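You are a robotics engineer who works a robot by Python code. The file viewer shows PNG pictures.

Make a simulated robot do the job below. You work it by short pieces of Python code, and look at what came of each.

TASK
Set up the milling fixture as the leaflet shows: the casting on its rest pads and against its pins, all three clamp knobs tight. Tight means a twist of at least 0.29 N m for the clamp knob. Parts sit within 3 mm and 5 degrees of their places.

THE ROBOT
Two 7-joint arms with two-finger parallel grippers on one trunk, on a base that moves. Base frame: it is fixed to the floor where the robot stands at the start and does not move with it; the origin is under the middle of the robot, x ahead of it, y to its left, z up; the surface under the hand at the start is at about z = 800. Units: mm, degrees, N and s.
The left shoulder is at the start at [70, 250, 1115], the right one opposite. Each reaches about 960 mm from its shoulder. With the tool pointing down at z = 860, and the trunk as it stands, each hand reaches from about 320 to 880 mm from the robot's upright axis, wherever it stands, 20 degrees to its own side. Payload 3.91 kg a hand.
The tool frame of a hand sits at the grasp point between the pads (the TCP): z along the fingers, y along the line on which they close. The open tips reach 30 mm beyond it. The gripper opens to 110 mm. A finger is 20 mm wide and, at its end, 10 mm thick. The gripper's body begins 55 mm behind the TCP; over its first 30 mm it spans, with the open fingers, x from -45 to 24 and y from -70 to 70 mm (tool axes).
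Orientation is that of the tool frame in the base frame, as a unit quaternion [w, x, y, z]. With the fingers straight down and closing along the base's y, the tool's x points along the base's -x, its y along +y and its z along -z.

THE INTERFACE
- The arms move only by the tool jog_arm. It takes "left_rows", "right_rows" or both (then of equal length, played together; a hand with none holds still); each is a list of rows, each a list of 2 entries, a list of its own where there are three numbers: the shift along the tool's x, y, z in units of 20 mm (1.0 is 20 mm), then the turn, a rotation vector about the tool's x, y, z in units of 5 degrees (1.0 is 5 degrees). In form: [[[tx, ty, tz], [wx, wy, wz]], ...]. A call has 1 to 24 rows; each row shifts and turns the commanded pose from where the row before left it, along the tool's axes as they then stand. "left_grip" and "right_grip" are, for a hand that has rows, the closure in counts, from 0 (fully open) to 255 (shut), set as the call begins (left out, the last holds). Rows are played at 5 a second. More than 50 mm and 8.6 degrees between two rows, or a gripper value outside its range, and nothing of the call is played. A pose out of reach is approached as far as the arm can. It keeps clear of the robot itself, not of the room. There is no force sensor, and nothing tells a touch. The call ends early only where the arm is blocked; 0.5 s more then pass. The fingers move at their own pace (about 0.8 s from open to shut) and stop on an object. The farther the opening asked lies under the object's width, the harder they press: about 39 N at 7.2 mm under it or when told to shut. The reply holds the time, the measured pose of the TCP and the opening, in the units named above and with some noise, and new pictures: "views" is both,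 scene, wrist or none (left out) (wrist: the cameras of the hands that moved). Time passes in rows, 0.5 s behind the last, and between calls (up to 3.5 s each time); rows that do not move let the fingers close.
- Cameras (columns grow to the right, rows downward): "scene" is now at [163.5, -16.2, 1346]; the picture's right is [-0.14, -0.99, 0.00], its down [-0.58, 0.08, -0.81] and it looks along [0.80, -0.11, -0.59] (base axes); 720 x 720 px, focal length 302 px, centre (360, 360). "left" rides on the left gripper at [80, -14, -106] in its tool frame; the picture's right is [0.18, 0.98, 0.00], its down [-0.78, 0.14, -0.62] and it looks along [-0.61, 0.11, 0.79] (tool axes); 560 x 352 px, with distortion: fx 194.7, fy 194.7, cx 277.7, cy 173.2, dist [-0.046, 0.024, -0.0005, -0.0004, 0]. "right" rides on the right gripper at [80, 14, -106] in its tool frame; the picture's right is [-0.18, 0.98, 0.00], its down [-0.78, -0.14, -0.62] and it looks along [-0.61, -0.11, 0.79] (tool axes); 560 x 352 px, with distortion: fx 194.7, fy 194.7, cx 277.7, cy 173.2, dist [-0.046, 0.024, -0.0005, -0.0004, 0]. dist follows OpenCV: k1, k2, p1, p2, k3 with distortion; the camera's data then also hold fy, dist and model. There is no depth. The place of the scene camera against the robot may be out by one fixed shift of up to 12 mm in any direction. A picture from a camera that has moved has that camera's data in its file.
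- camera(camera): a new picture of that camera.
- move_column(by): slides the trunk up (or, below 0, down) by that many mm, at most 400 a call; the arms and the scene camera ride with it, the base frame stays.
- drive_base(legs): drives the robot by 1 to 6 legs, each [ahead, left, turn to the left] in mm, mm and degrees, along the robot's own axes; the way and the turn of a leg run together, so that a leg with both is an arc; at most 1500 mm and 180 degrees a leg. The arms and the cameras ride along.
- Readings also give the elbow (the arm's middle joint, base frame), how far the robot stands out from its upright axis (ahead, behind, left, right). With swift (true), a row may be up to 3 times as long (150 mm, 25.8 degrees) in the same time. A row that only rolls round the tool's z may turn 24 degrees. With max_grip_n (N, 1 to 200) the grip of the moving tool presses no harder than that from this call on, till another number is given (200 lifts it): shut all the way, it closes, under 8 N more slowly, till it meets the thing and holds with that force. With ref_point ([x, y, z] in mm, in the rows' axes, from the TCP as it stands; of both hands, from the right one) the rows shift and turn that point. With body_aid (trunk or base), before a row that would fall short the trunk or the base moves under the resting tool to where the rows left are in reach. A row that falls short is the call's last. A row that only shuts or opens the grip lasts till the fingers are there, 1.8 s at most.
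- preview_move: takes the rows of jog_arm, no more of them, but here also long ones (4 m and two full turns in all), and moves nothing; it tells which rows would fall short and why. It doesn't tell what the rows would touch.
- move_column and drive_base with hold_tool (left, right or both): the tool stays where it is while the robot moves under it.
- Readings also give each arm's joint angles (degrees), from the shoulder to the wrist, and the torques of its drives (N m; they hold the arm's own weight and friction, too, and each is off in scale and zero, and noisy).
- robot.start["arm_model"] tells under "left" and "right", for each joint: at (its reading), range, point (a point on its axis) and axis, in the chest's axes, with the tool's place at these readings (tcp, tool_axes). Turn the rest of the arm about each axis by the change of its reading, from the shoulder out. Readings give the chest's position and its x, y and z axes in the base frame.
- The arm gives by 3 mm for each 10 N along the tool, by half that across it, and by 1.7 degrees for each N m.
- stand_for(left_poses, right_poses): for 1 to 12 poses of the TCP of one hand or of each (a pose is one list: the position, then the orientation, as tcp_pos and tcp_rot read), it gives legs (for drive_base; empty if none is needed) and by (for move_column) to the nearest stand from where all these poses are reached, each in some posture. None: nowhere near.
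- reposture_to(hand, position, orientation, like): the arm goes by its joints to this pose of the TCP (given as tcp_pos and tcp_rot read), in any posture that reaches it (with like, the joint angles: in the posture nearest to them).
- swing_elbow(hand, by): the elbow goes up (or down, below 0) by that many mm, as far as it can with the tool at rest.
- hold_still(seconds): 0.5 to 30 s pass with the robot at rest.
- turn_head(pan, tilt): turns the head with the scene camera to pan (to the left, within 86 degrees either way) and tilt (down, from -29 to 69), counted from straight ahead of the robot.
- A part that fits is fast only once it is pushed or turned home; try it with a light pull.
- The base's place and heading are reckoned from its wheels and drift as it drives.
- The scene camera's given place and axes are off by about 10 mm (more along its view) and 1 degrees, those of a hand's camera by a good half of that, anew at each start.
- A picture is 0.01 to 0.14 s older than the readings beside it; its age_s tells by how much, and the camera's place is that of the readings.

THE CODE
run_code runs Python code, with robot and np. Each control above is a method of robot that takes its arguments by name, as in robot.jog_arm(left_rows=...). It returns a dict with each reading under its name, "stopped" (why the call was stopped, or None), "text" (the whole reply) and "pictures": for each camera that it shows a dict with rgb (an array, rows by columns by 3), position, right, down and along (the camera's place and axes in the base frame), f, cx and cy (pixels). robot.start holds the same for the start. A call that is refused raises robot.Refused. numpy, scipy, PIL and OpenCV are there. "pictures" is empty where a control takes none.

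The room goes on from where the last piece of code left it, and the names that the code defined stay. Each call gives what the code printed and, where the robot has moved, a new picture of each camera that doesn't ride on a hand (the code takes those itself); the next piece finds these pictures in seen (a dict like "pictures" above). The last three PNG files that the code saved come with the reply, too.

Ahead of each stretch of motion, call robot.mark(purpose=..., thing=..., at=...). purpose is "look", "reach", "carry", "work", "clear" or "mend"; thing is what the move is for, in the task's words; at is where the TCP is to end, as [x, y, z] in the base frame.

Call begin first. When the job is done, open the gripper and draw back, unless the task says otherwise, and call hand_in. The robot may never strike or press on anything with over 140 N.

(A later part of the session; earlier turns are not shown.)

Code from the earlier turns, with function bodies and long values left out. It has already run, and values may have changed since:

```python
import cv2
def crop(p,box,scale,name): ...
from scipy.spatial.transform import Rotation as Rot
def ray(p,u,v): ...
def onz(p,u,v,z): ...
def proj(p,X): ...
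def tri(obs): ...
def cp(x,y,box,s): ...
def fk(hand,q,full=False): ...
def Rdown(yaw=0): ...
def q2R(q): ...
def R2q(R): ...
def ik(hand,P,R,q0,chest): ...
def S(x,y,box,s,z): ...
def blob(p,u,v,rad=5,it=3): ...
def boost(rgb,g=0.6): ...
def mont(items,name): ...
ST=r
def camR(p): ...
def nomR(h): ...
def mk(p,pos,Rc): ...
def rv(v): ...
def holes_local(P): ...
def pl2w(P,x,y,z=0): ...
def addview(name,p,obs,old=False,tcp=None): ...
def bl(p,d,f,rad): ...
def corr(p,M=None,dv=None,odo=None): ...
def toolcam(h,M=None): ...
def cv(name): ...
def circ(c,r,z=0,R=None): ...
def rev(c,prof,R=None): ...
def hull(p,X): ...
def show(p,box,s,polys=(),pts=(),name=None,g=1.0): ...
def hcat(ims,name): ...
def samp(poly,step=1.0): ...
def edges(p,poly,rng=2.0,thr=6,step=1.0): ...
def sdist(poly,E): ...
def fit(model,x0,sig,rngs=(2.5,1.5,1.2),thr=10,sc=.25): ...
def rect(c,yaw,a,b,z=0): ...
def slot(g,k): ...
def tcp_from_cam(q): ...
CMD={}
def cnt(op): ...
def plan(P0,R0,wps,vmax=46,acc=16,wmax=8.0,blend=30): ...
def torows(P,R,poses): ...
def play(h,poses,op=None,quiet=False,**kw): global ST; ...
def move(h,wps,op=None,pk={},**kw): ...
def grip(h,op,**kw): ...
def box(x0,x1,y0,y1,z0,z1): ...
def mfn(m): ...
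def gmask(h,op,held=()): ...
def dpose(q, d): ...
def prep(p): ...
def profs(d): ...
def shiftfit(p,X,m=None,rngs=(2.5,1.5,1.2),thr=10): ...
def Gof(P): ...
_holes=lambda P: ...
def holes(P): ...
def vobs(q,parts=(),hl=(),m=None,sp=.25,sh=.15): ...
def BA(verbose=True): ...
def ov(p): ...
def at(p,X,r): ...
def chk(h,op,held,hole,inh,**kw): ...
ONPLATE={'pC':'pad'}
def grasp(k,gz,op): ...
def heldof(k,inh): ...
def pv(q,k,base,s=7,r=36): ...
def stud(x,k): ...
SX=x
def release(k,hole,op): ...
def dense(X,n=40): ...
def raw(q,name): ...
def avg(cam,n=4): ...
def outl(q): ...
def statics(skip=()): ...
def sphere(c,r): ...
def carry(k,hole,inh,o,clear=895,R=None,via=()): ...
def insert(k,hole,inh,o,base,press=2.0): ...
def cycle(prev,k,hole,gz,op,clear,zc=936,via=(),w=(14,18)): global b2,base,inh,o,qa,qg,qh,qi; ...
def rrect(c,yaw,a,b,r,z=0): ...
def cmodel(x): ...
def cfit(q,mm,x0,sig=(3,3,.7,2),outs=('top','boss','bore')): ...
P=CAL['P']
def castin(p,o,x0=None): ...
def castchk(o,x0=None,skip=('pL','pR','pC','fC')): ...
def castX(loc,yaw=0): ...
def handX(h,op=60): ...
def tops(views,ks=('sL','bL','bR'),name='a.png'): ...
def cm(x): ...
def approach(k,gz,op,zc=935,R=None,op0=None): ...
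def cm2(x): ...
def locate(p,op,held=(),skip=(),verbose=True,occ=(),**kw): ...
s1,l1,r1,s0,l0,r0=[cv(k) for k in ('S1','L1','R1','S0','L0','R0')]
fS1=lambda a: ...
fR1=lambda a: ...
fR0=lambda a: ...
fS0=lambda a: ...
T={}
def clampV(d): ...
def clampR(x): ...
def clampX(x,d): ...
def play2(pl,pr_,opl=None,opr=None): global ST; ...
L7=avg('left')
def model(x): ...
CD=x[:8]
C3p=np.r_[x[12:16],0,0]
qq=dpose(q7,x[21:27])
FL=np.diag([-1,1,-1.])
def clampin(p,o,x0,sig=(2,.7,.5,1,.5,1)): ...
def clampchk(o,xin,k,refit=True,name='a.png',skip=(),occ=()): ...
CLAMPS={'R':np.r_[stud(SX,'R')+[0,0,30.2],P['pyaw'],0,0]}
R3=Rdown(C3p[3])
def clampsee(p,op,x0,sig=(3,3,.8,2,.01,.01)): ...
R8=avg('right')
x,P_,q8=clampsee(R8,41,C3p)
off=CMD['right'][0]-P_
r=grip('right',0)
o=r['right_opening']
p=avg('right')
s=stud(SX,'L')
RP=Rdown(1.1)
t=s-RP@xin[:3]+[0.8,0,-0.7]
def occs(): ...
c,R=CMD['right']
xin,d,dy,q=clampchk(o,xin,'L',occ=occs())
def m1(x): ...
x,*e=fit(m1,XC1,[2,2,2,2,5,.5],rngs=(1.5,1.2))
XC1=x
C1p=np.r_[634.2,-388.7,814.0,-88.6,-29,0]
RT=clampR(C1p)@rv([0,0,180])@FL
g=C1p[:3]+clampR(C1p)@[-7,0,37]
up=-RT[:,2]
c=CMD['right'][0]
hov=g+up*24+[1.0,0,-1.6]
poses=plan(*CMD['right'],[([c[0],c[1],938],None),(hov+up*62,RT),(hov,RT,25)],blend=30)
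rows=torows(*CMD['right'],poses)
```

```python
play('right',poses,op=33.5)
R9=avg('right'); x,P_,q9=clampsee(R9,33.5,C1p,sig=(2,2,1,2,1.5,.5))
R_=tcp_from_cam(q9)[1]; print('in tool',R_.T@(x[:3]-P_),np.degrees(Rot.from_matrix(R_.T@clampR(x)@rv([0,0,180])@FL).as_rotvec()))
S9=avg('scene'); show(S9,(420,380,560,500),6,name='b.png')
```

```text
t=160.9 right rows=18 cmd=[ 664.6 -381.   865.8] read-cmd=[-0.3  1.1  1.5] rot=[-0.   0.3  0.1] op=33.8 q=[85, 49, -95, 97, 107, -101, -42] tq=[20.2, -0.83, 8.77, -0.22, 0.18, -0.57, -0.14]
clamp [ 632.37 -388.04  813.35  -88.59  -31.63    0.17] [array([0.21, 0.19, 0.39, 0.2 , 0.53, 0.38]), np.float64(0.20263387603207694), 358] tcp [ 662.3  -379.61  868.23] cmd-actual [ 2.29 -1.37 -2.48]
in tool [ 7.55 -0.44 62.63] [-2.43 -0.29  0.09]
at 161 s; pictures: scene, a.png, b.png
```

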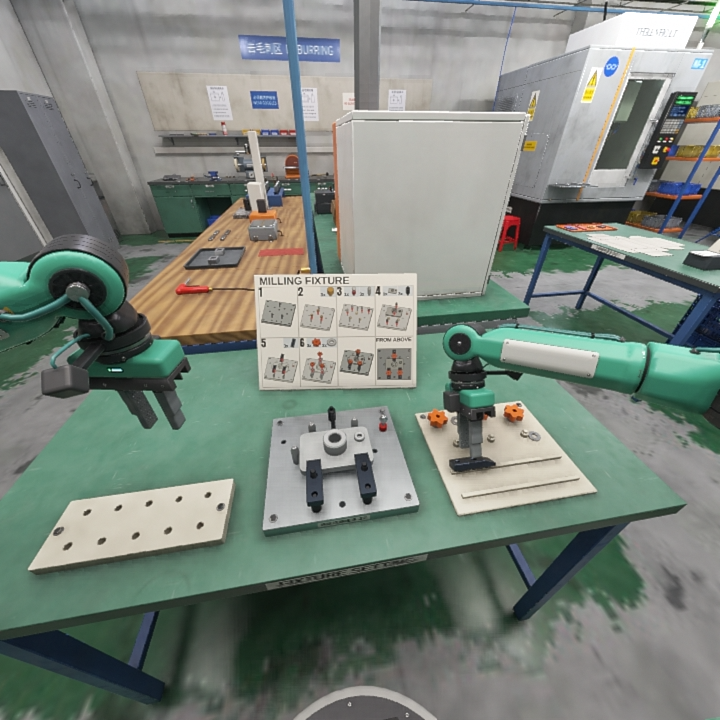

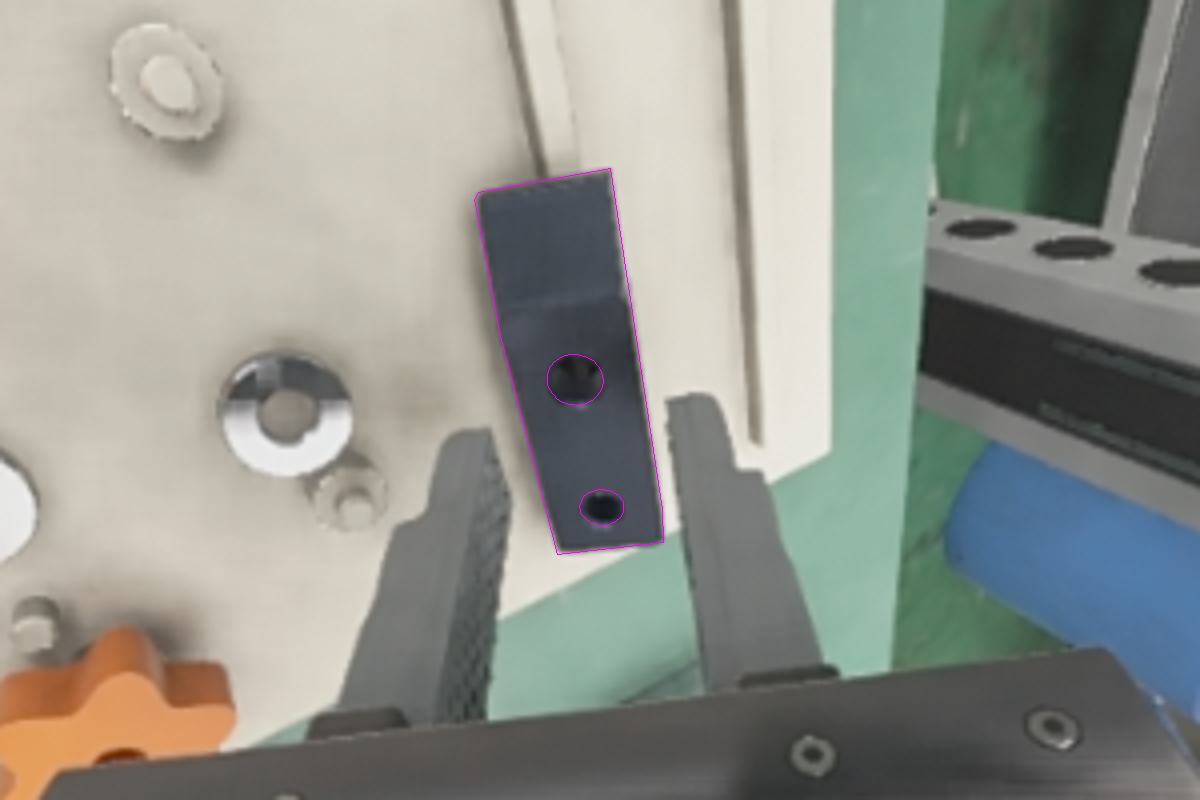

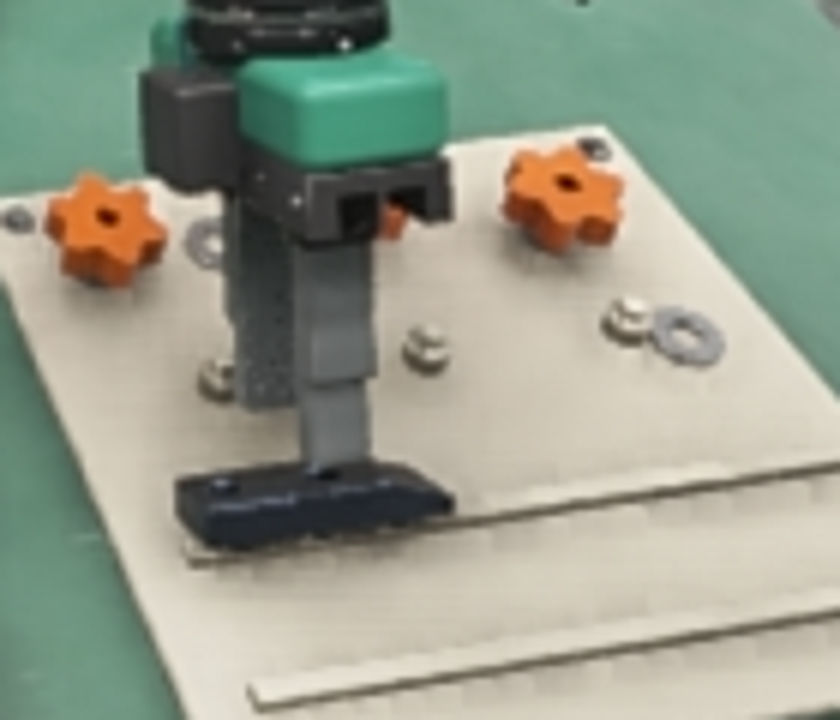

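```python
off=CMD['right'][0]-P_
xx=x.copy(); xx[4]=-30.6; xx[5]=0
RT2=clampR(xx)@rv([0,0,180])@FL
mid=x[:3]+clampR(x)@[-7,0,10]; g=mid-RT2[:,2]*27.3
move('right',[(g+off-RT2[:,2]*14,RT2,12),(g+off,RT2,8)],op=33.5,pk=dict(blend=4))
r=grip('right',0); o=r['right_opening']
p=avg('right'); xin,X=clampin(p,o,[7,0,37.3,180,0,0],sig=(2,.7,1,1,1.5,1)); tc=mk(p,toolcam('right')['position'],camR(toolcam('right')))
show(tc,(200,60,360,220),6,[hull(tc,Y) for Y in X],name='b.png',g=.7)
```

```text
t=162.1 right rows=4 cmd=[ 653.6 -382.   842.9] read-cmd=[0.4 0.8 4.1] rot=[ 0.1 -0.3  0.2] op=33.5 q=[83, 49, -96, 97, 106, -100, -43] tq=[16.23, -0.85, 6.05, 1.43, 0.38, -0.15, -0.22]
t=162.7 right rows=1 cmd=[ 653.6 -382.   842.9] read-cmd=[-0.   1.   3.6] rot=[ 0.1 -0.1  0.1] op=27.7 q=[83, 49, -96, 97, 106, -100, -43] tq=[16.41, -0.62, 6.03, 0.63, -0.05, -0.01, -0.26]
in hand [  6.23  -0.13  39.   180.2   -1.07   0.35] [array([0.2 , 0.09, 0.4 , 0.16, 0.7 , 0.4 ]), np.float64(0.27816956255177744), 303]
at 163 s; pictures: scene, b.png
```

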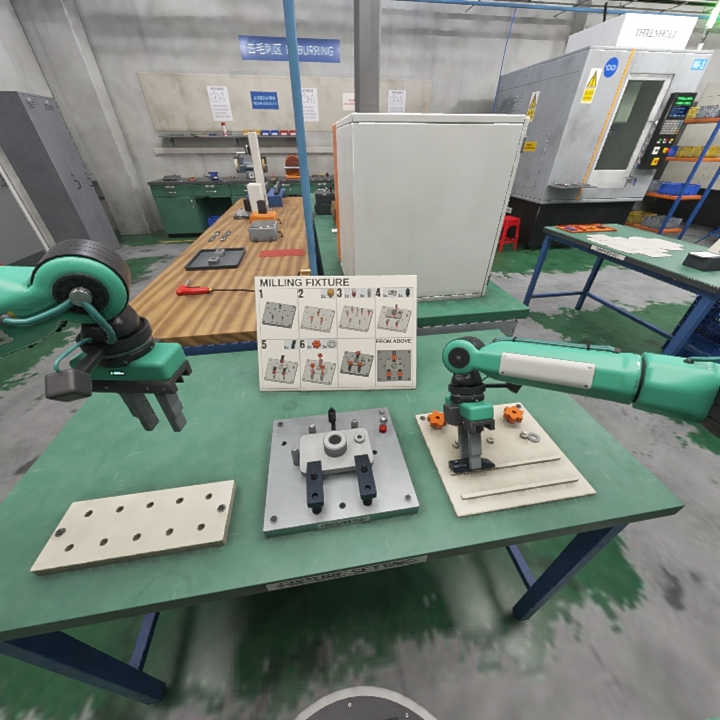

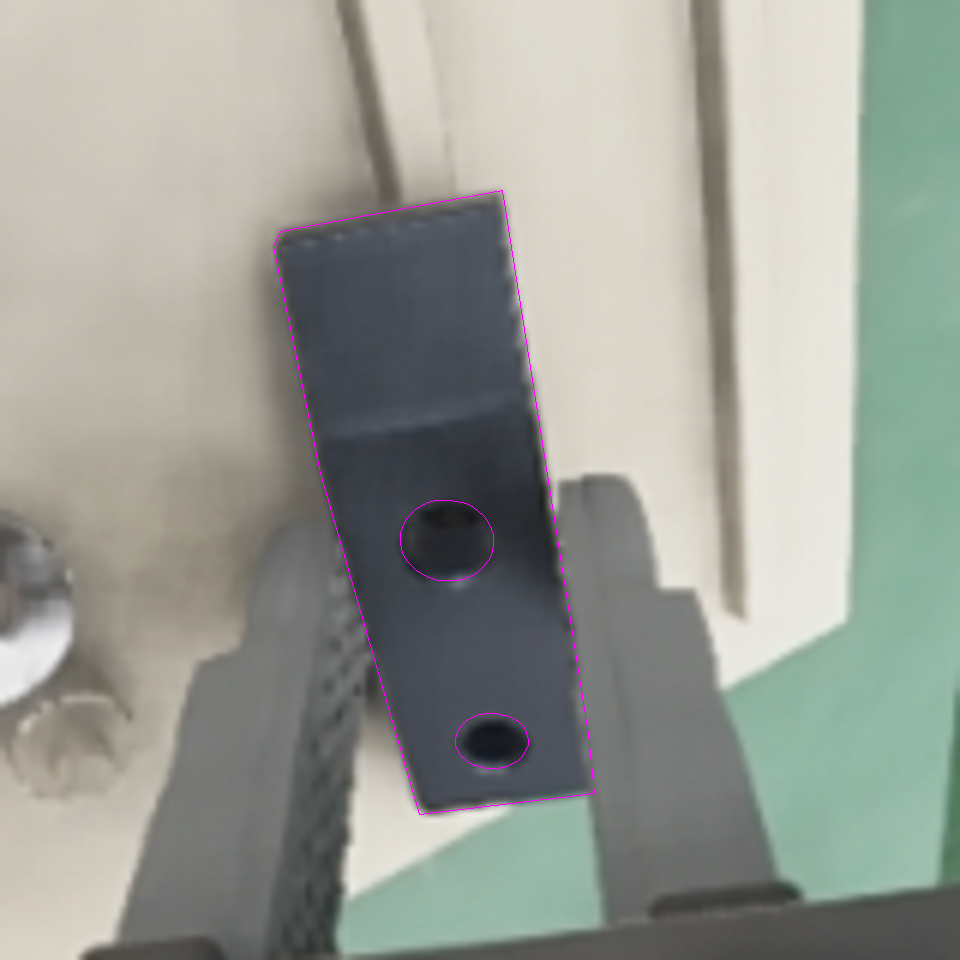

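```python
s=stud(SX,'F'); RP=Rdown(1.2)
robot.mark(purpose='carry',thing='strap clamp',at=(s+[6,0,69]).round(1).tolist())
c=CMD['right'][0]; t=s-RP@xin[:3]+[1.5,0,-1.2]
move('right',[(c+[2,0,18],RT2,10),(c+[10,0,106],RT2),([t[0],t[1],948],RP),(t+[0,0,64],RP,20)],op=0,pk=dict(blend=30,vmax=40,wmax=7.5,acc=13))
o=ST['right_opening']
xin,d,dy,q=clampchk(o,xin,'F',occ=occs())
S10=avg('scene'); L10=avg('left')
hcat([show(S10,(300,380,380,460),7,g=.8),show(L10,(90,110,190,210),6,g=.8)],'b.png')
```

```text
t=167.8 right rows=20 cmd=[ 762.8 -115.   926.2] read-cmd=[-0.3 -0.   0.2] rot=[-0.1 -0.   0.1] op=27.7 q=[100, 17, -103, 87, 100, -81, 67] tq=[25.75, -0.59, 9.71, -2.56, -0.16, -0.16, -0.21]
in hand [  7.04  -0.06  37.15 179.78   0.73  -0.71] [array([0.16, 0.2 , 0.3 , 0.14, 0.95, 0.3 ]), np.float64(0.24832956104418624), 294]
locate n=240 objs=4 med=0.21 d [-1.17 -1.18  1.19  0.16 -0.05 -0.01] sd [0.16 0.17 0.19]
stud hole - stud [-0.78 -0.15 65.8 ] heel hole - post [-0.9  -0.28 65.46] yaw err -0.21 up [0.01 0.01 1.  ] cmd-actual [ 1.58  0.19 -1.17]
at 168 s; pictures: scene, a.png, b.png
```

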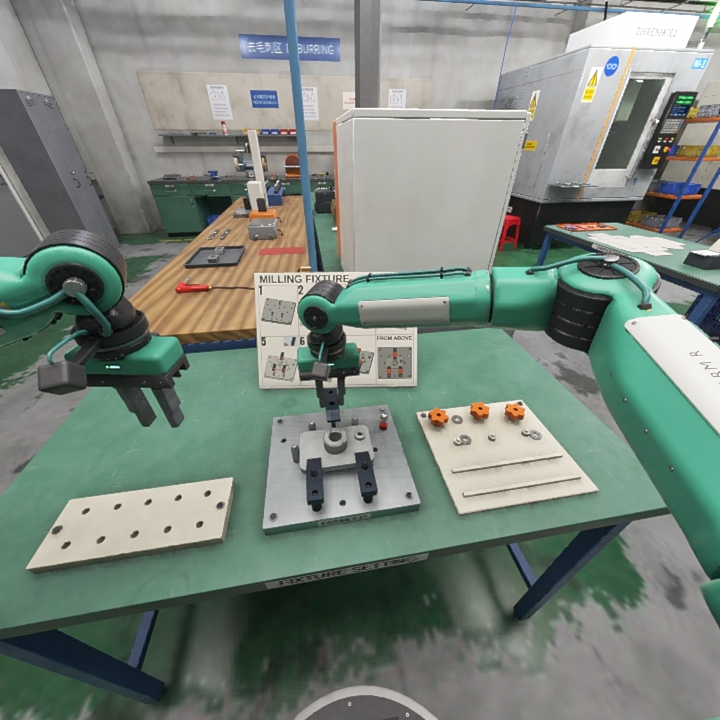

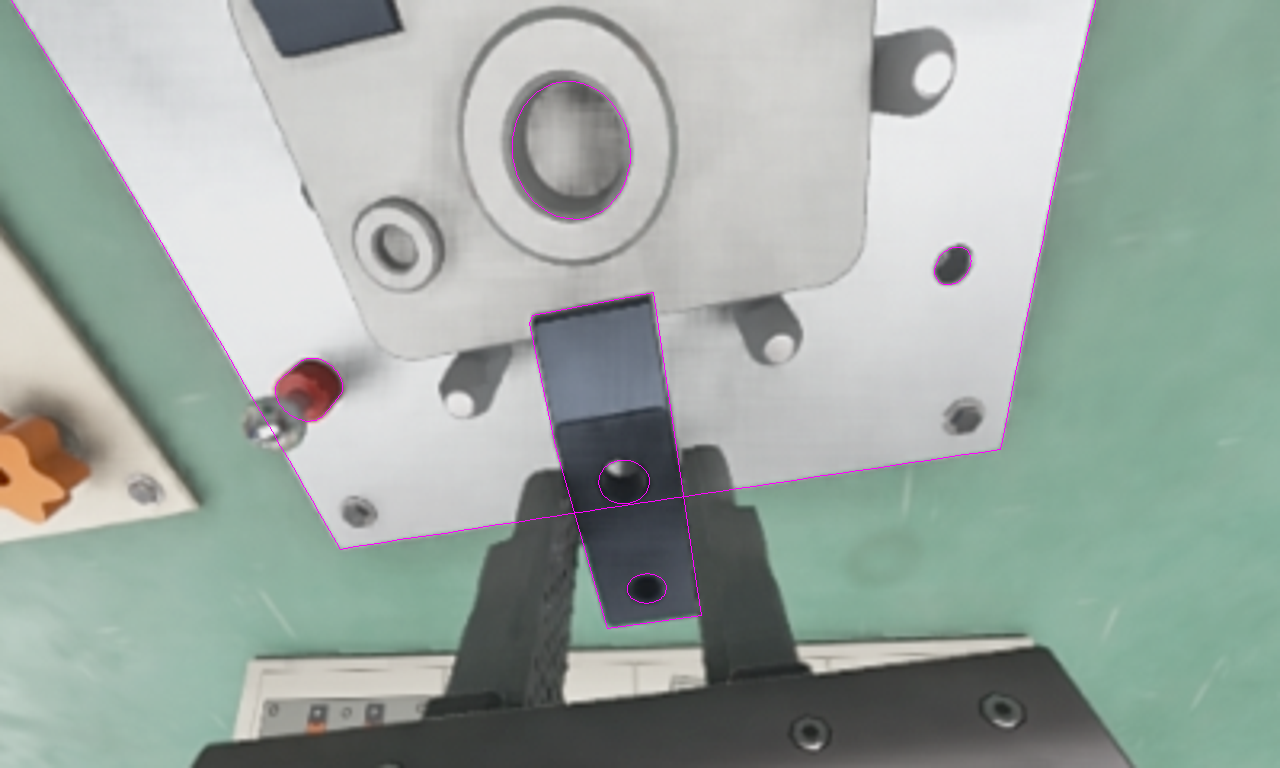

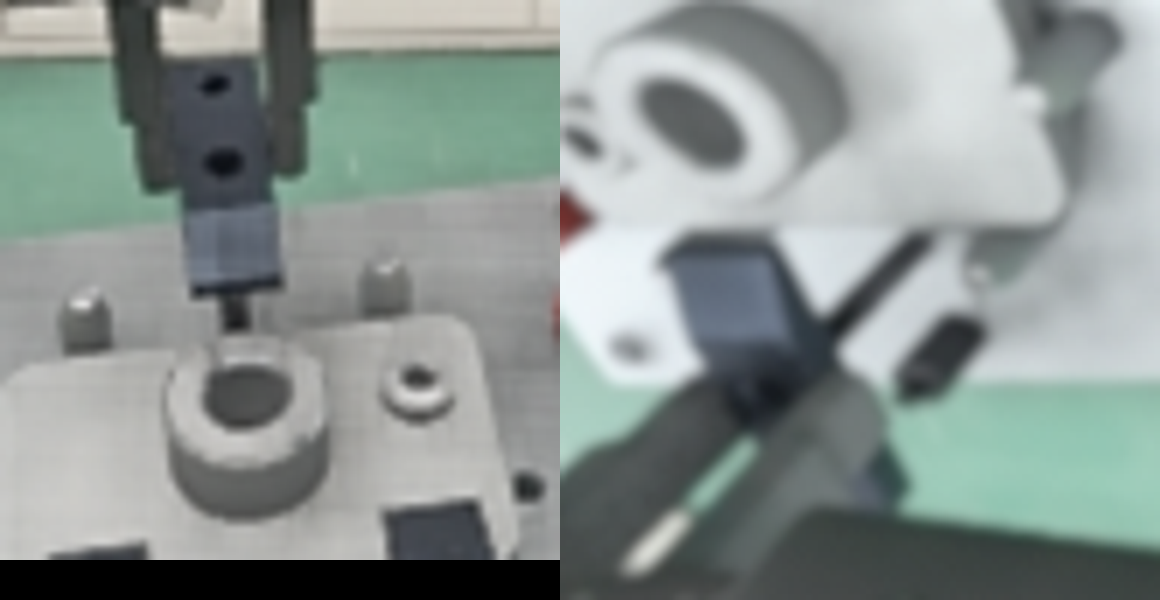

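```python
c,R=CMD['right']; R=Rdown(1.35)
move('right',[(c+[0.5,0.15,-3],R,8),(c+[0.5,0.15,47-d[2]],R,7)],op=0,pk=dict(blend=2))
xin,d,dy,q=clampchk(o,xin,'F',name='b.png',occ=occs())
assert abs(d[2]-47)<3 and np.abs(d[:2]).max()<2
c,R=CMD['right']
move('right',[(c+[-d[0]*.6,-d[1],-3],R,8),(c+[-d[0]*.6,-d[1],29.0-d[2]],R,6)],op=0,pk=dict(blend=2))
xin,d,dy,q=clampchk(o,xin,'F',occ=occs())
```

```text
t=168.9 right rows=4 cmd=[ 763.3 -114.8  907.4] read-cmd=[-2.3 -0.3  1.6] rot=[-0.2 -0.  -0.1] op=27.7 q=[98, 17, -104, 87, 98, -80, 67] tq=[25.88, -0.9, 9.5, -2.16, -0.25, -0.08, -0.13]
in hand [  6.96  -0.06  37.44 179.85   0.78  -0.63] [array([0.15, 0.11, 0.28, 0.13, 0.43, 0.27]), np.float64(0.21344934768132207), 316]
locate n=237 objs=4 med=0.15 d [ 1.11 -0.72 -0.43  0.    0.01 -0.03] sd [0.1  0.13 0.16]
stud hole - stud [-0.22 -0.13 46.87] heel hole - post [-0.34 -0.26 46.48] yaw err -0.21 up [0.01 0.02 1.  ] cmd-actual [ 1.49  0.2  -1.31]
t=170.1 right rows=4 cmd=[ 763.4 -114.7  889.5] read-cmd=[-1.   0.5  2.4] rot=[-0.1 -0.  -0.1] op=27.7 q=[97, 17, -104, 86, 97, -78, 67] tq=[23.32, -2.37, 8.15, -2.03, -0.15, -0.21, -0.2]
in hand [  6.5   -0.3   38.58 179.87   0.81   0.17] [array([0.16, 0.1 , 0.3 , 0.13, 0.43, 0.29]), np.float64(0.17707209664710885), 268]
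locate n=271 objs=4 med=0.19 d [-0.44 -0.12 -0.41 -0.07  0.07  0.02] sd [0.09 0.12 0.14]
stud hole - stud [ 1.17 -0.38 29.17] heel hole - post [ 1.05 -0.49 29.32] yaw err -0.16 up [-0.    0.01  1.  ] cmd-actual [ 0.74  0.43 -2.64]
at 170 s; pictures: scene, b.png, a.png
```

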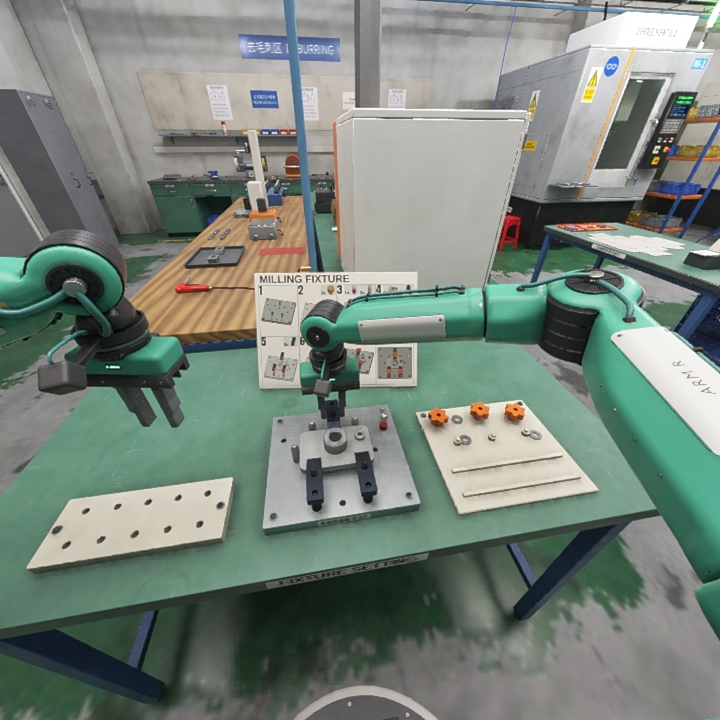

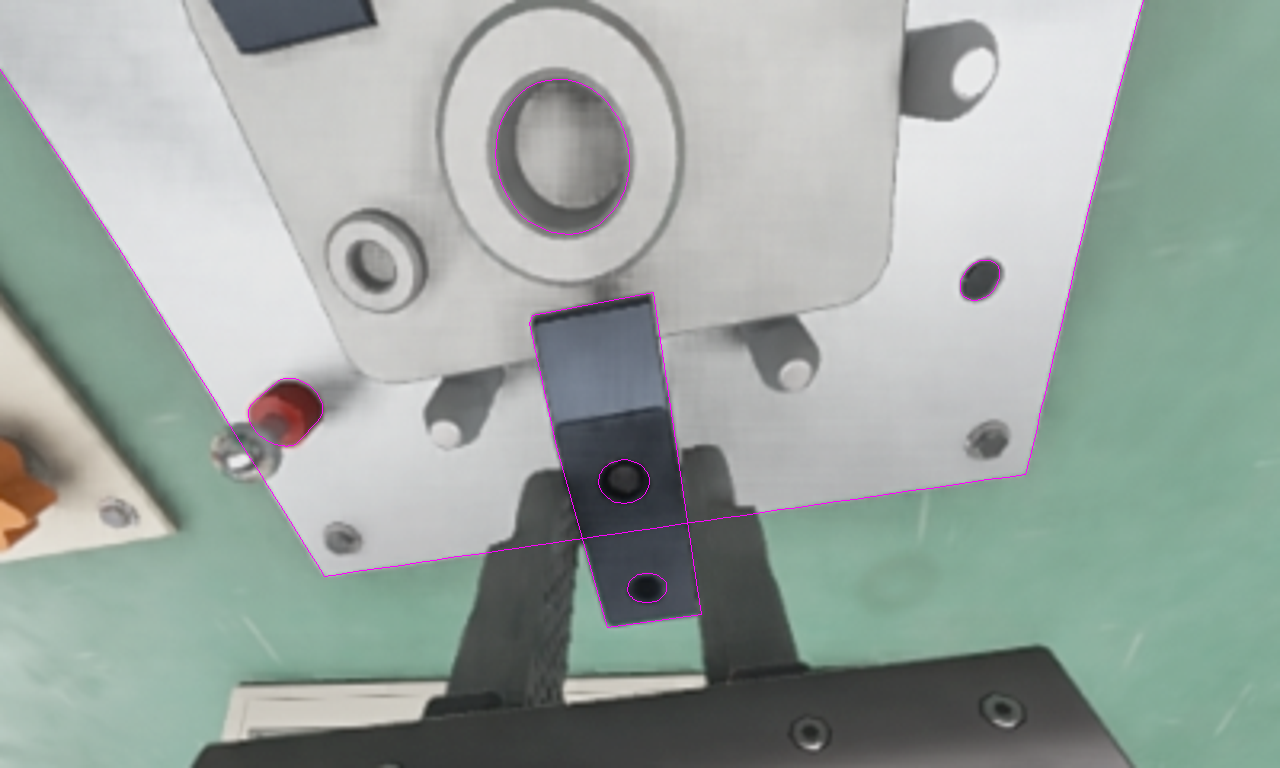

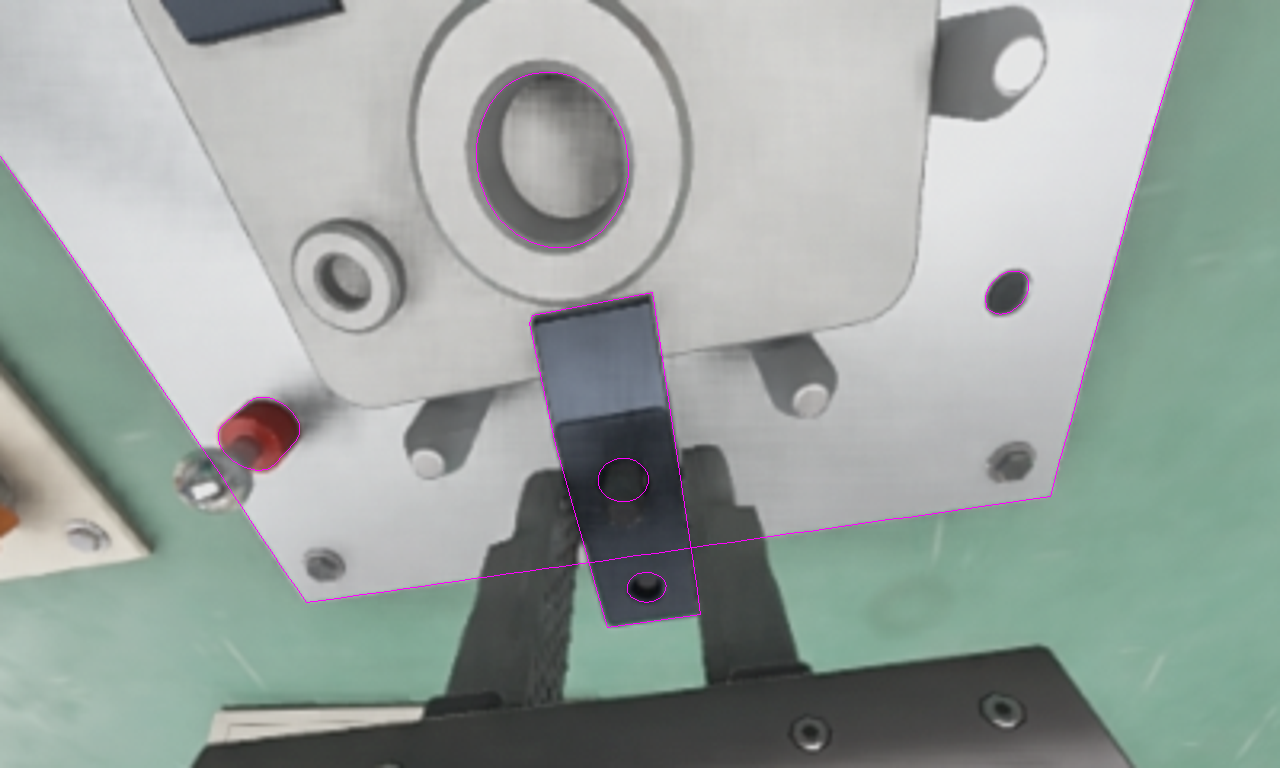

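```python
CLAMPS['F']=np.r_[stud(SX,'F')+[0,0,30.0],P['pyaw']+180,0,0]; ONPLATE['fC']=None
q8=corr(R8); q9=corr(R9); m8=mfn(gmask('right',41.7)); m9=mfn(gmask('right',33.8))
def wash(c,ro,t): return rev(c,[(ro,0),(ro,-t)])
def model(x):
    ro,ri,t,z=x[:4]; W=x[4:10].reshape(3,2); a=dpose(q8,x[10:16]); b=dpose(q9,x[16:22]); o=[]
    for i,w in enumerate(W):
        c=np.r_[w,z]
        for p,m in [(s1,None),(r1,None)]+([(a,m8)] if i else [])+([(b,m9)] if i==1 else []):
            o+=[(p,wash(c,ro,t),m)]
    for p,m,xx in ((a,m8,C3p),(b,m9,np.r_[633.3,-388.5,813.6,-88.6,-31,0])):
        X=clampX(xx,CD); o+=[(p,X[1],m),(p,X[2],m)]
    return o
x,*e=fit(model,np.r_[12,5.5,3,810.5,T['w1'][:2],T['w2'][:2],T['w3'][:2],np.zeros(12)],[2,1,1.5,3]+[3]*6+[.8,.8,.8,.12,.12,.12]*2,rngs=(2.5,1.5,1.2),thr=7); print(x,e)
WD=x[:4].copy(); WP=[np.r_[w,x[3]] for w in x[4:10].reshape(3,2)]
a=dpose(q8,x[10:16]); b=dpose(q9,x[16:22])
def wv(p,i,r_,s_): return show(p,at(p,WP[i],r_),s_,[hull(p,wash(WP[i],WD[0],WD[2])),hull(p,circ(WP[i],5.3))])
hcat([wv(a,2,22,10),wv(a,1,22,10),wv(b,1,28,8)],'a.png')
show(b,(60,100,240,300),5,name='b.png')
show(q,(0,90,160,220),6,name='c.png')
```

```text
[  12.34    5.5     4.98  811.78  760.09 -402.89  699.44 -397.11  691.67 -557.22   -0.1     0.1    -0.55   -0.53    0.04   -0.27    1.97   -2.18    2.86
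   -0.02   -0.01   -0.98] [array([0.1 , 1.  , 0.33, 0.4 , 0.46, 0.41, 0.26, 0.24, 0.33, 0.31, 0.3 , 0.25, 0.56, 0.17, 0.15, 0.11, 0.31, 0.42, 0.73, 0.13, 0.13, 0.3 ]), np.float64(0.1930366788802389), 550]
at 170 s; pictures: a.png, b.png, c.png
```

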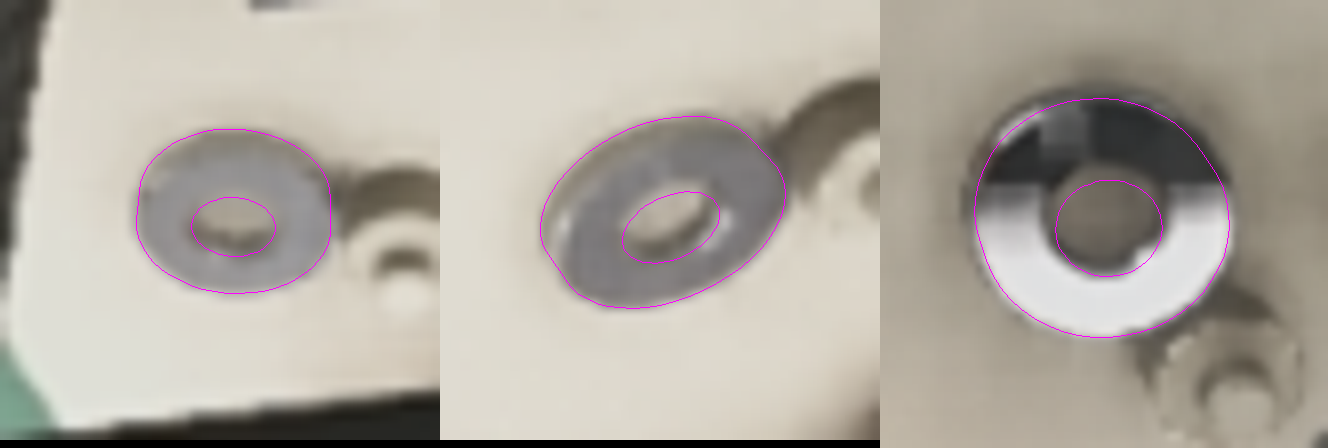

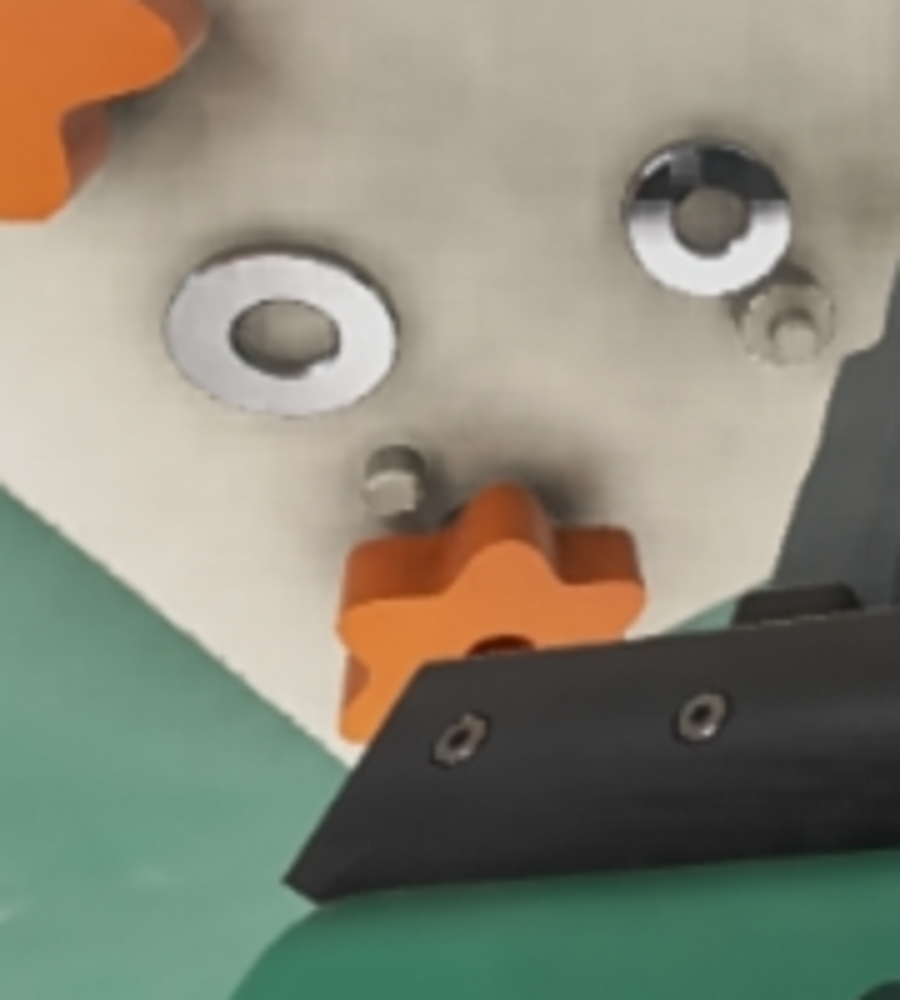

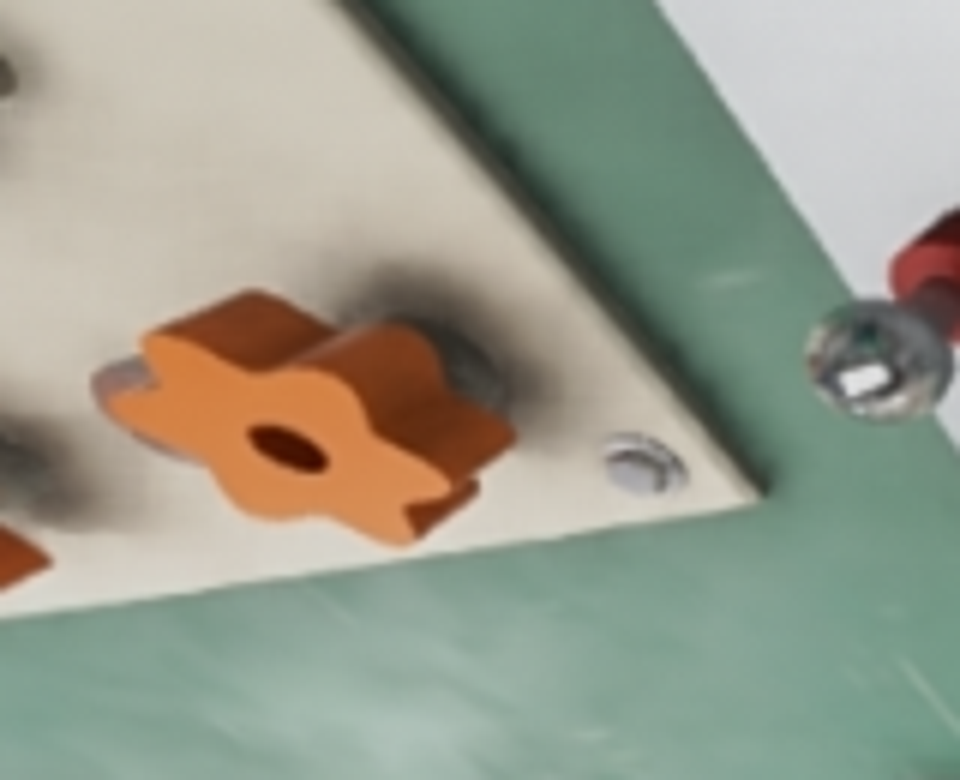

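```python
robot.mark(purpose='clear',thing='strap clamp',at=(stud(SX,'F')+[7,0,110]).round(1).tolist())
grip('right',36)
WP=[np.array([759.0,-402.6,810.8]),np.array([699.0,-397.0,810.8]),np.array([691.3,-557.0,810.8])]
def towasher(i,yaw,op=35,zc=932):
    w=WP[i]; c=CMD['right'][0]; R=Rdown(yaw)
    robot.mark(purpose='reach',thing='washer',at=[w[0],w[1],837.5])
    move('right',[([c[0],c[1],zc],None),([w[0]+1.5,w[1],915],R),([w[0]+1.5,w[1],858],R,30)],op=op,pk=dict(blend=30))
    p=avg('right'); q=corr(prep(p)); mm=mfn(gmask('right',op))
    x,*e=fit(lambda x:[(q,wash(x[:3],12.5,3.3),mm),(q,circ(x[:3],5.5),mm)],w,[3,3,.7],rngs=(4,2.5,1.5,1.2),thr=7)
    P_,R_=tcp_from_cam(q); print('washer',x,e,'tcp',P_,'cmd-actual',CMD['right'][0]-P_)
    show(q,(190,70,370,210),6,[hull(q,wash(x,12.5,3.3)),hull(q,circ(x,5.5))],name='a.png',g=.9)
    return x,P_,q
x,P_,qw=towasher(1,95)
```

```text
t=170.8 right rows=1 cmd=[ 763.4 -114.7  889.5] read-cmd=[-1.4  0.4  1.2] rot=[-0.1 -0.  -0.1] op=36.0 q=[97, 17, -104, 86, 97, -78, 67] tq=[24.66, -0.94, 8.45, -1.54, -0.2, -0.31, -0.13]
t=175.2 right rows=17 cmd=[ 700.5 -397.   858. ] read-cmd=[-3.   2.1  1.4] rot=[0.1 0.2 0.1] op=36.0 q=[97, 56, -108, 108, 90, -77, -43] tq=[18.07, -3.13, 8.64, -1.01, -0.24, -0.29, -0.14]
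washer [ 698.93 -395.64  810.55] [array([0.1 , 0.4 , 0.68]), np.float64(0.20666793657650212), 111] tcp [ 698.02 -396.69  859.22] cmd-actual [ 2.48 -0.31 -1.22]
at 175 s; pictures: scene, a.png
```

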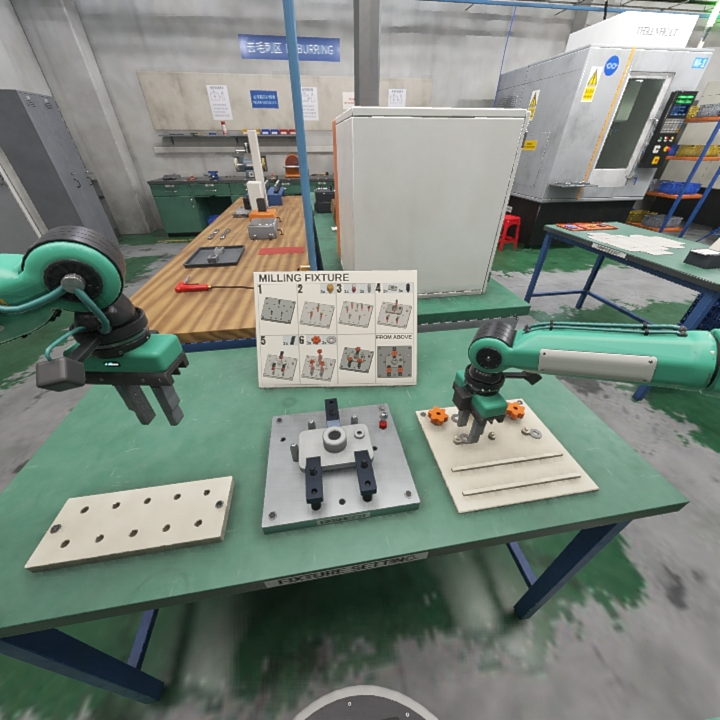

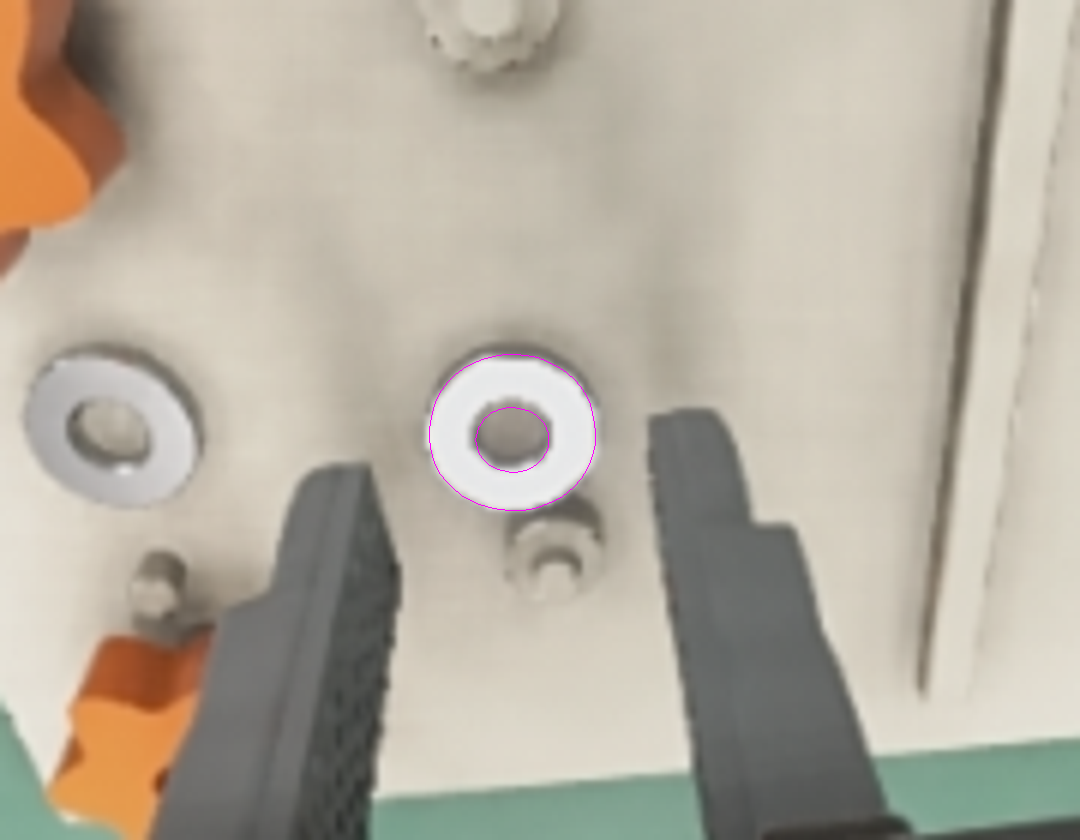

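```python
mm=mfn(gmask('right',36))
x,*e=fit(lambda x:[(qw,circ(x[:3],x[3]),mm),(qw,circ(x[:3],x[4]),mm)],[699,-396.3,810.6,12.8,5.8],[3,3,.3,1,1],rngs=(1.5,1.2),thr=7); print(x,e)
WR=x[3:5].copy()
off=CMD['right'][0]-P_; R=CMD['right'][1]; g=np.r_[x[:2],835.8]+off
move('right',[(g+[0,0,9],R,10),(g,R,5)],op=35,pk=dict(blend=3))
p=avg('right'); q=corr(prep(p)); mm=mfn(gmask('right',35))
def washin(p,op,x0=(0,0,27),sig=(3,2,.5),ax=None):
    tc=prep(mk(p,toolcam('right')['position'],camR(toolcam('right'))))
    mk_=gmask('right',op); mk_=cv2.erode(mk_,np.ones((5,5),np.uint8)); mm=mfn(mk_)
    x,*e=fit(lambda x:[(tc,circ(x[:3],WR[0]),mm),(tc,circ(x[:3],WR[1]),None),(tc,circ(x[:3],WR[1]),None)],x0,sig,rngs=(3,2,1.2),thr=7); print('washer top in tool',x,e)
    return x,show(tc,(235,110,320,190),8,[hull(tc,circ(x,WR[0])),hull(tc,circ(x,WR[1]))],g=.9)
xw,im=washin(p,35,sig=(3,2,3)); im.save('a.png'); print(tcp_from_cam(q)[0],CMD['right'][0]-tcp_from_cam(q)[0])
```

```text
[ 698.9  -396.44  810.6    12.89    6.06] [array([0.08, 0.19, 0.3 , 0.08, 0.11]), np.float64(0.17895872262235799), 125]
t=176.3 right rows=4 cmd=[ 701.4 -396.8  834.6] read-cmd=[-2.   1.5  5. ] rot=[0.1 0.1 0.1] op=36.0 q=[95, 55, -108, 108, 88, -75, -42] tq=[17.01, -2.94, 7.81, -0.63, -0.1, -0.05, -0.08]
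washer top in tool [ 1.52 -0.05 26.55] [array([0.33, 0.08, 0.53]), np.float64(0.0876199175556289), 178]
[ 699.09 -393.74  838.06] [ 2.29 -3.01 -3.48]
at 176 s; pictures: scene, a.png
```

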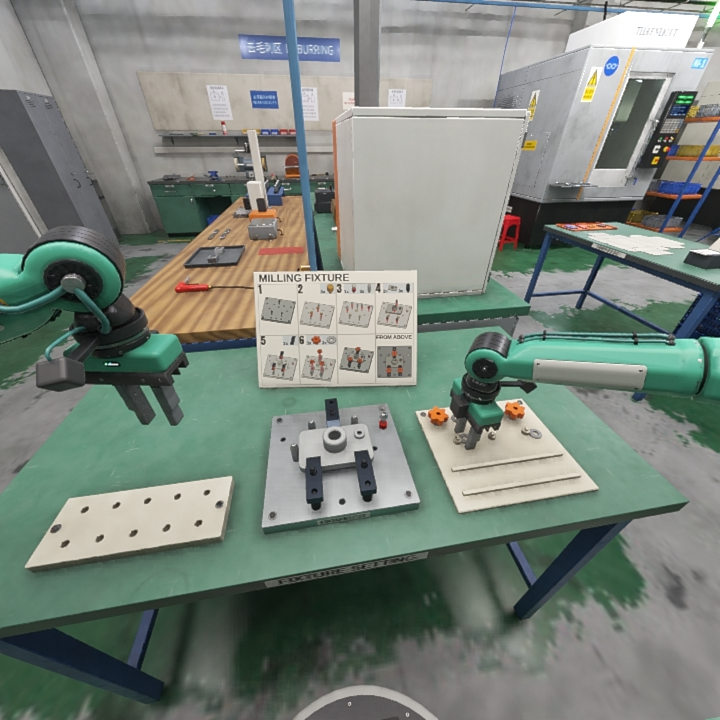

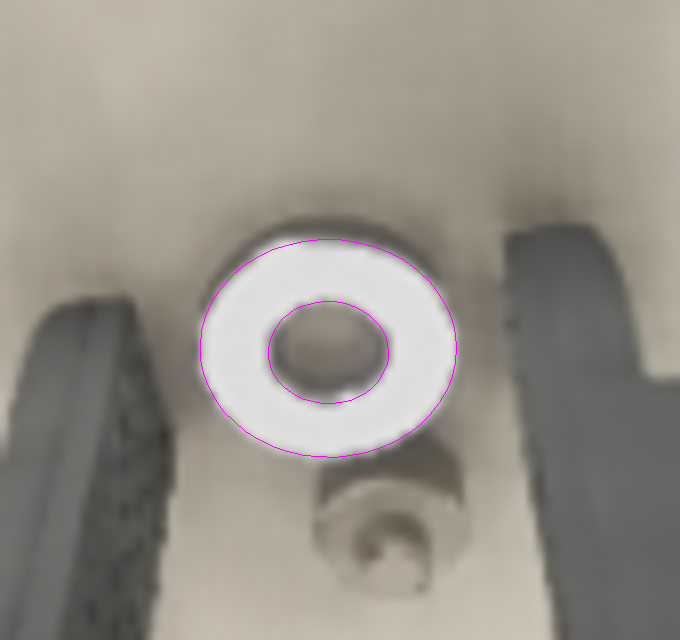

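```python
c,R=CMD['right']
r=play('right',[(c+[0,0,1.8],R),(c+[0,0,1.8],R)],op=0); o=r['right_opening']; assert 22<o<28
p=avg('right'); xw,im1=washin(p,o,(1.5,0,26.6),(3,1,.4))
def wcarry(k,xw,o,yaw=None,zc=932):
    s=stud(SX,k); c,R0_=CMD['right']; R=R0_ if yaw is None else Rdown(yaw)
    robot.mark(purpose='carry',thing='washer',at=(s+[0,0,74.5]).round(1).tolist())
    t=s-R@[xw[0],xw[1],0]+[1.2,-0.3,-1.2]
    move('right',[(c+[0,0,12],R0_,12),([c[0],c[1],zc],R0_),([t[0],t[1],zc],R),(t+[0,0,93.5],R,15)],op=0,pk=dict(blend=30,vmax=42))
    return wchk(k,xw,ST['right_opening'])
def studtop(q,k,mm=None):
    s=stud(SX,k)+[0,0,58.3]; return [hull(q,circ(s,3.2)),hull(q,rev(stud(SX,k)+[0,0,44.2],[(4.4,0),(4.4,12.5),(3,14.1)]))]
def wchk(k,xw,o,name='a.png'):
    p=avg('right'); xw,im=washin(p,o,xw,(2,1,.3))
    q=locate(p,o,[rev(xw,[(13,0),(13,4)])],occ=occs()); P_,R_=tcp_from_cam(q); d=P_+R_@xw-stud(SX,k)
    print('washer top - stud foot',d,'cmd-actual',CMD['right'][0]-P_)
    hcat([show(q,(80,0,480,240),2.6,outl(q),g=.75),show(q,(245,105,310,185),8,studtop(q,k)+[hull(q,circ(P_+R_@xw,WR[1]))],g=.6)],name)
    return xw,d,q
xw,d,q=wcarry('R',xw,o)
im1.save('b.png')
```

```text
t=176.8 right rows=2 cmd=[ 701.4 -396.8  836.4] read-cmd=[-0.9  1.   1.7] rot=[0.1 0.1 0.1] op=24.6 q=[95, 55, -108, 108, 88, -75, -43] tq=[18.43, -2.34, 8.4, -0.61, -0.11, -0.32, -0.22]
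washer top in tool [ 0.54 -0.13 26.47] [array([0.28, 0.08, 0.44]), np.float64(0.07871681853057727), 142]
t=180.4 right rows=12 cmd=[ 623.4 -162.9  916.7] read-cmd=[-0.   1.2  1.4] rot=[0.1 0.2 0.1] op=24.3 q=[100, 29, -102, 116, 95, -80, -9] tq=[20.94, -2.08, 8.53, -1.68, -0.1, -0.34, -0.13]
washer top in tool [ 0.67 -0.25 26.36] [array([0.24, 0.09, 0.37]), np.float64(0.14734151163247652), 145]
locate n=381 objs=7 med=0.18 d [ 0.82 -0.81 -0.67 -0.07  0.02 -0.03] sd [0.19 0.18 0.2 ]
washer top - stud foot [ 0.94  0.22 68.05] cmd-actual [ 0.3  -0.6  -2.11]
at 180 s; pictures: scene, a.png, b.png
```

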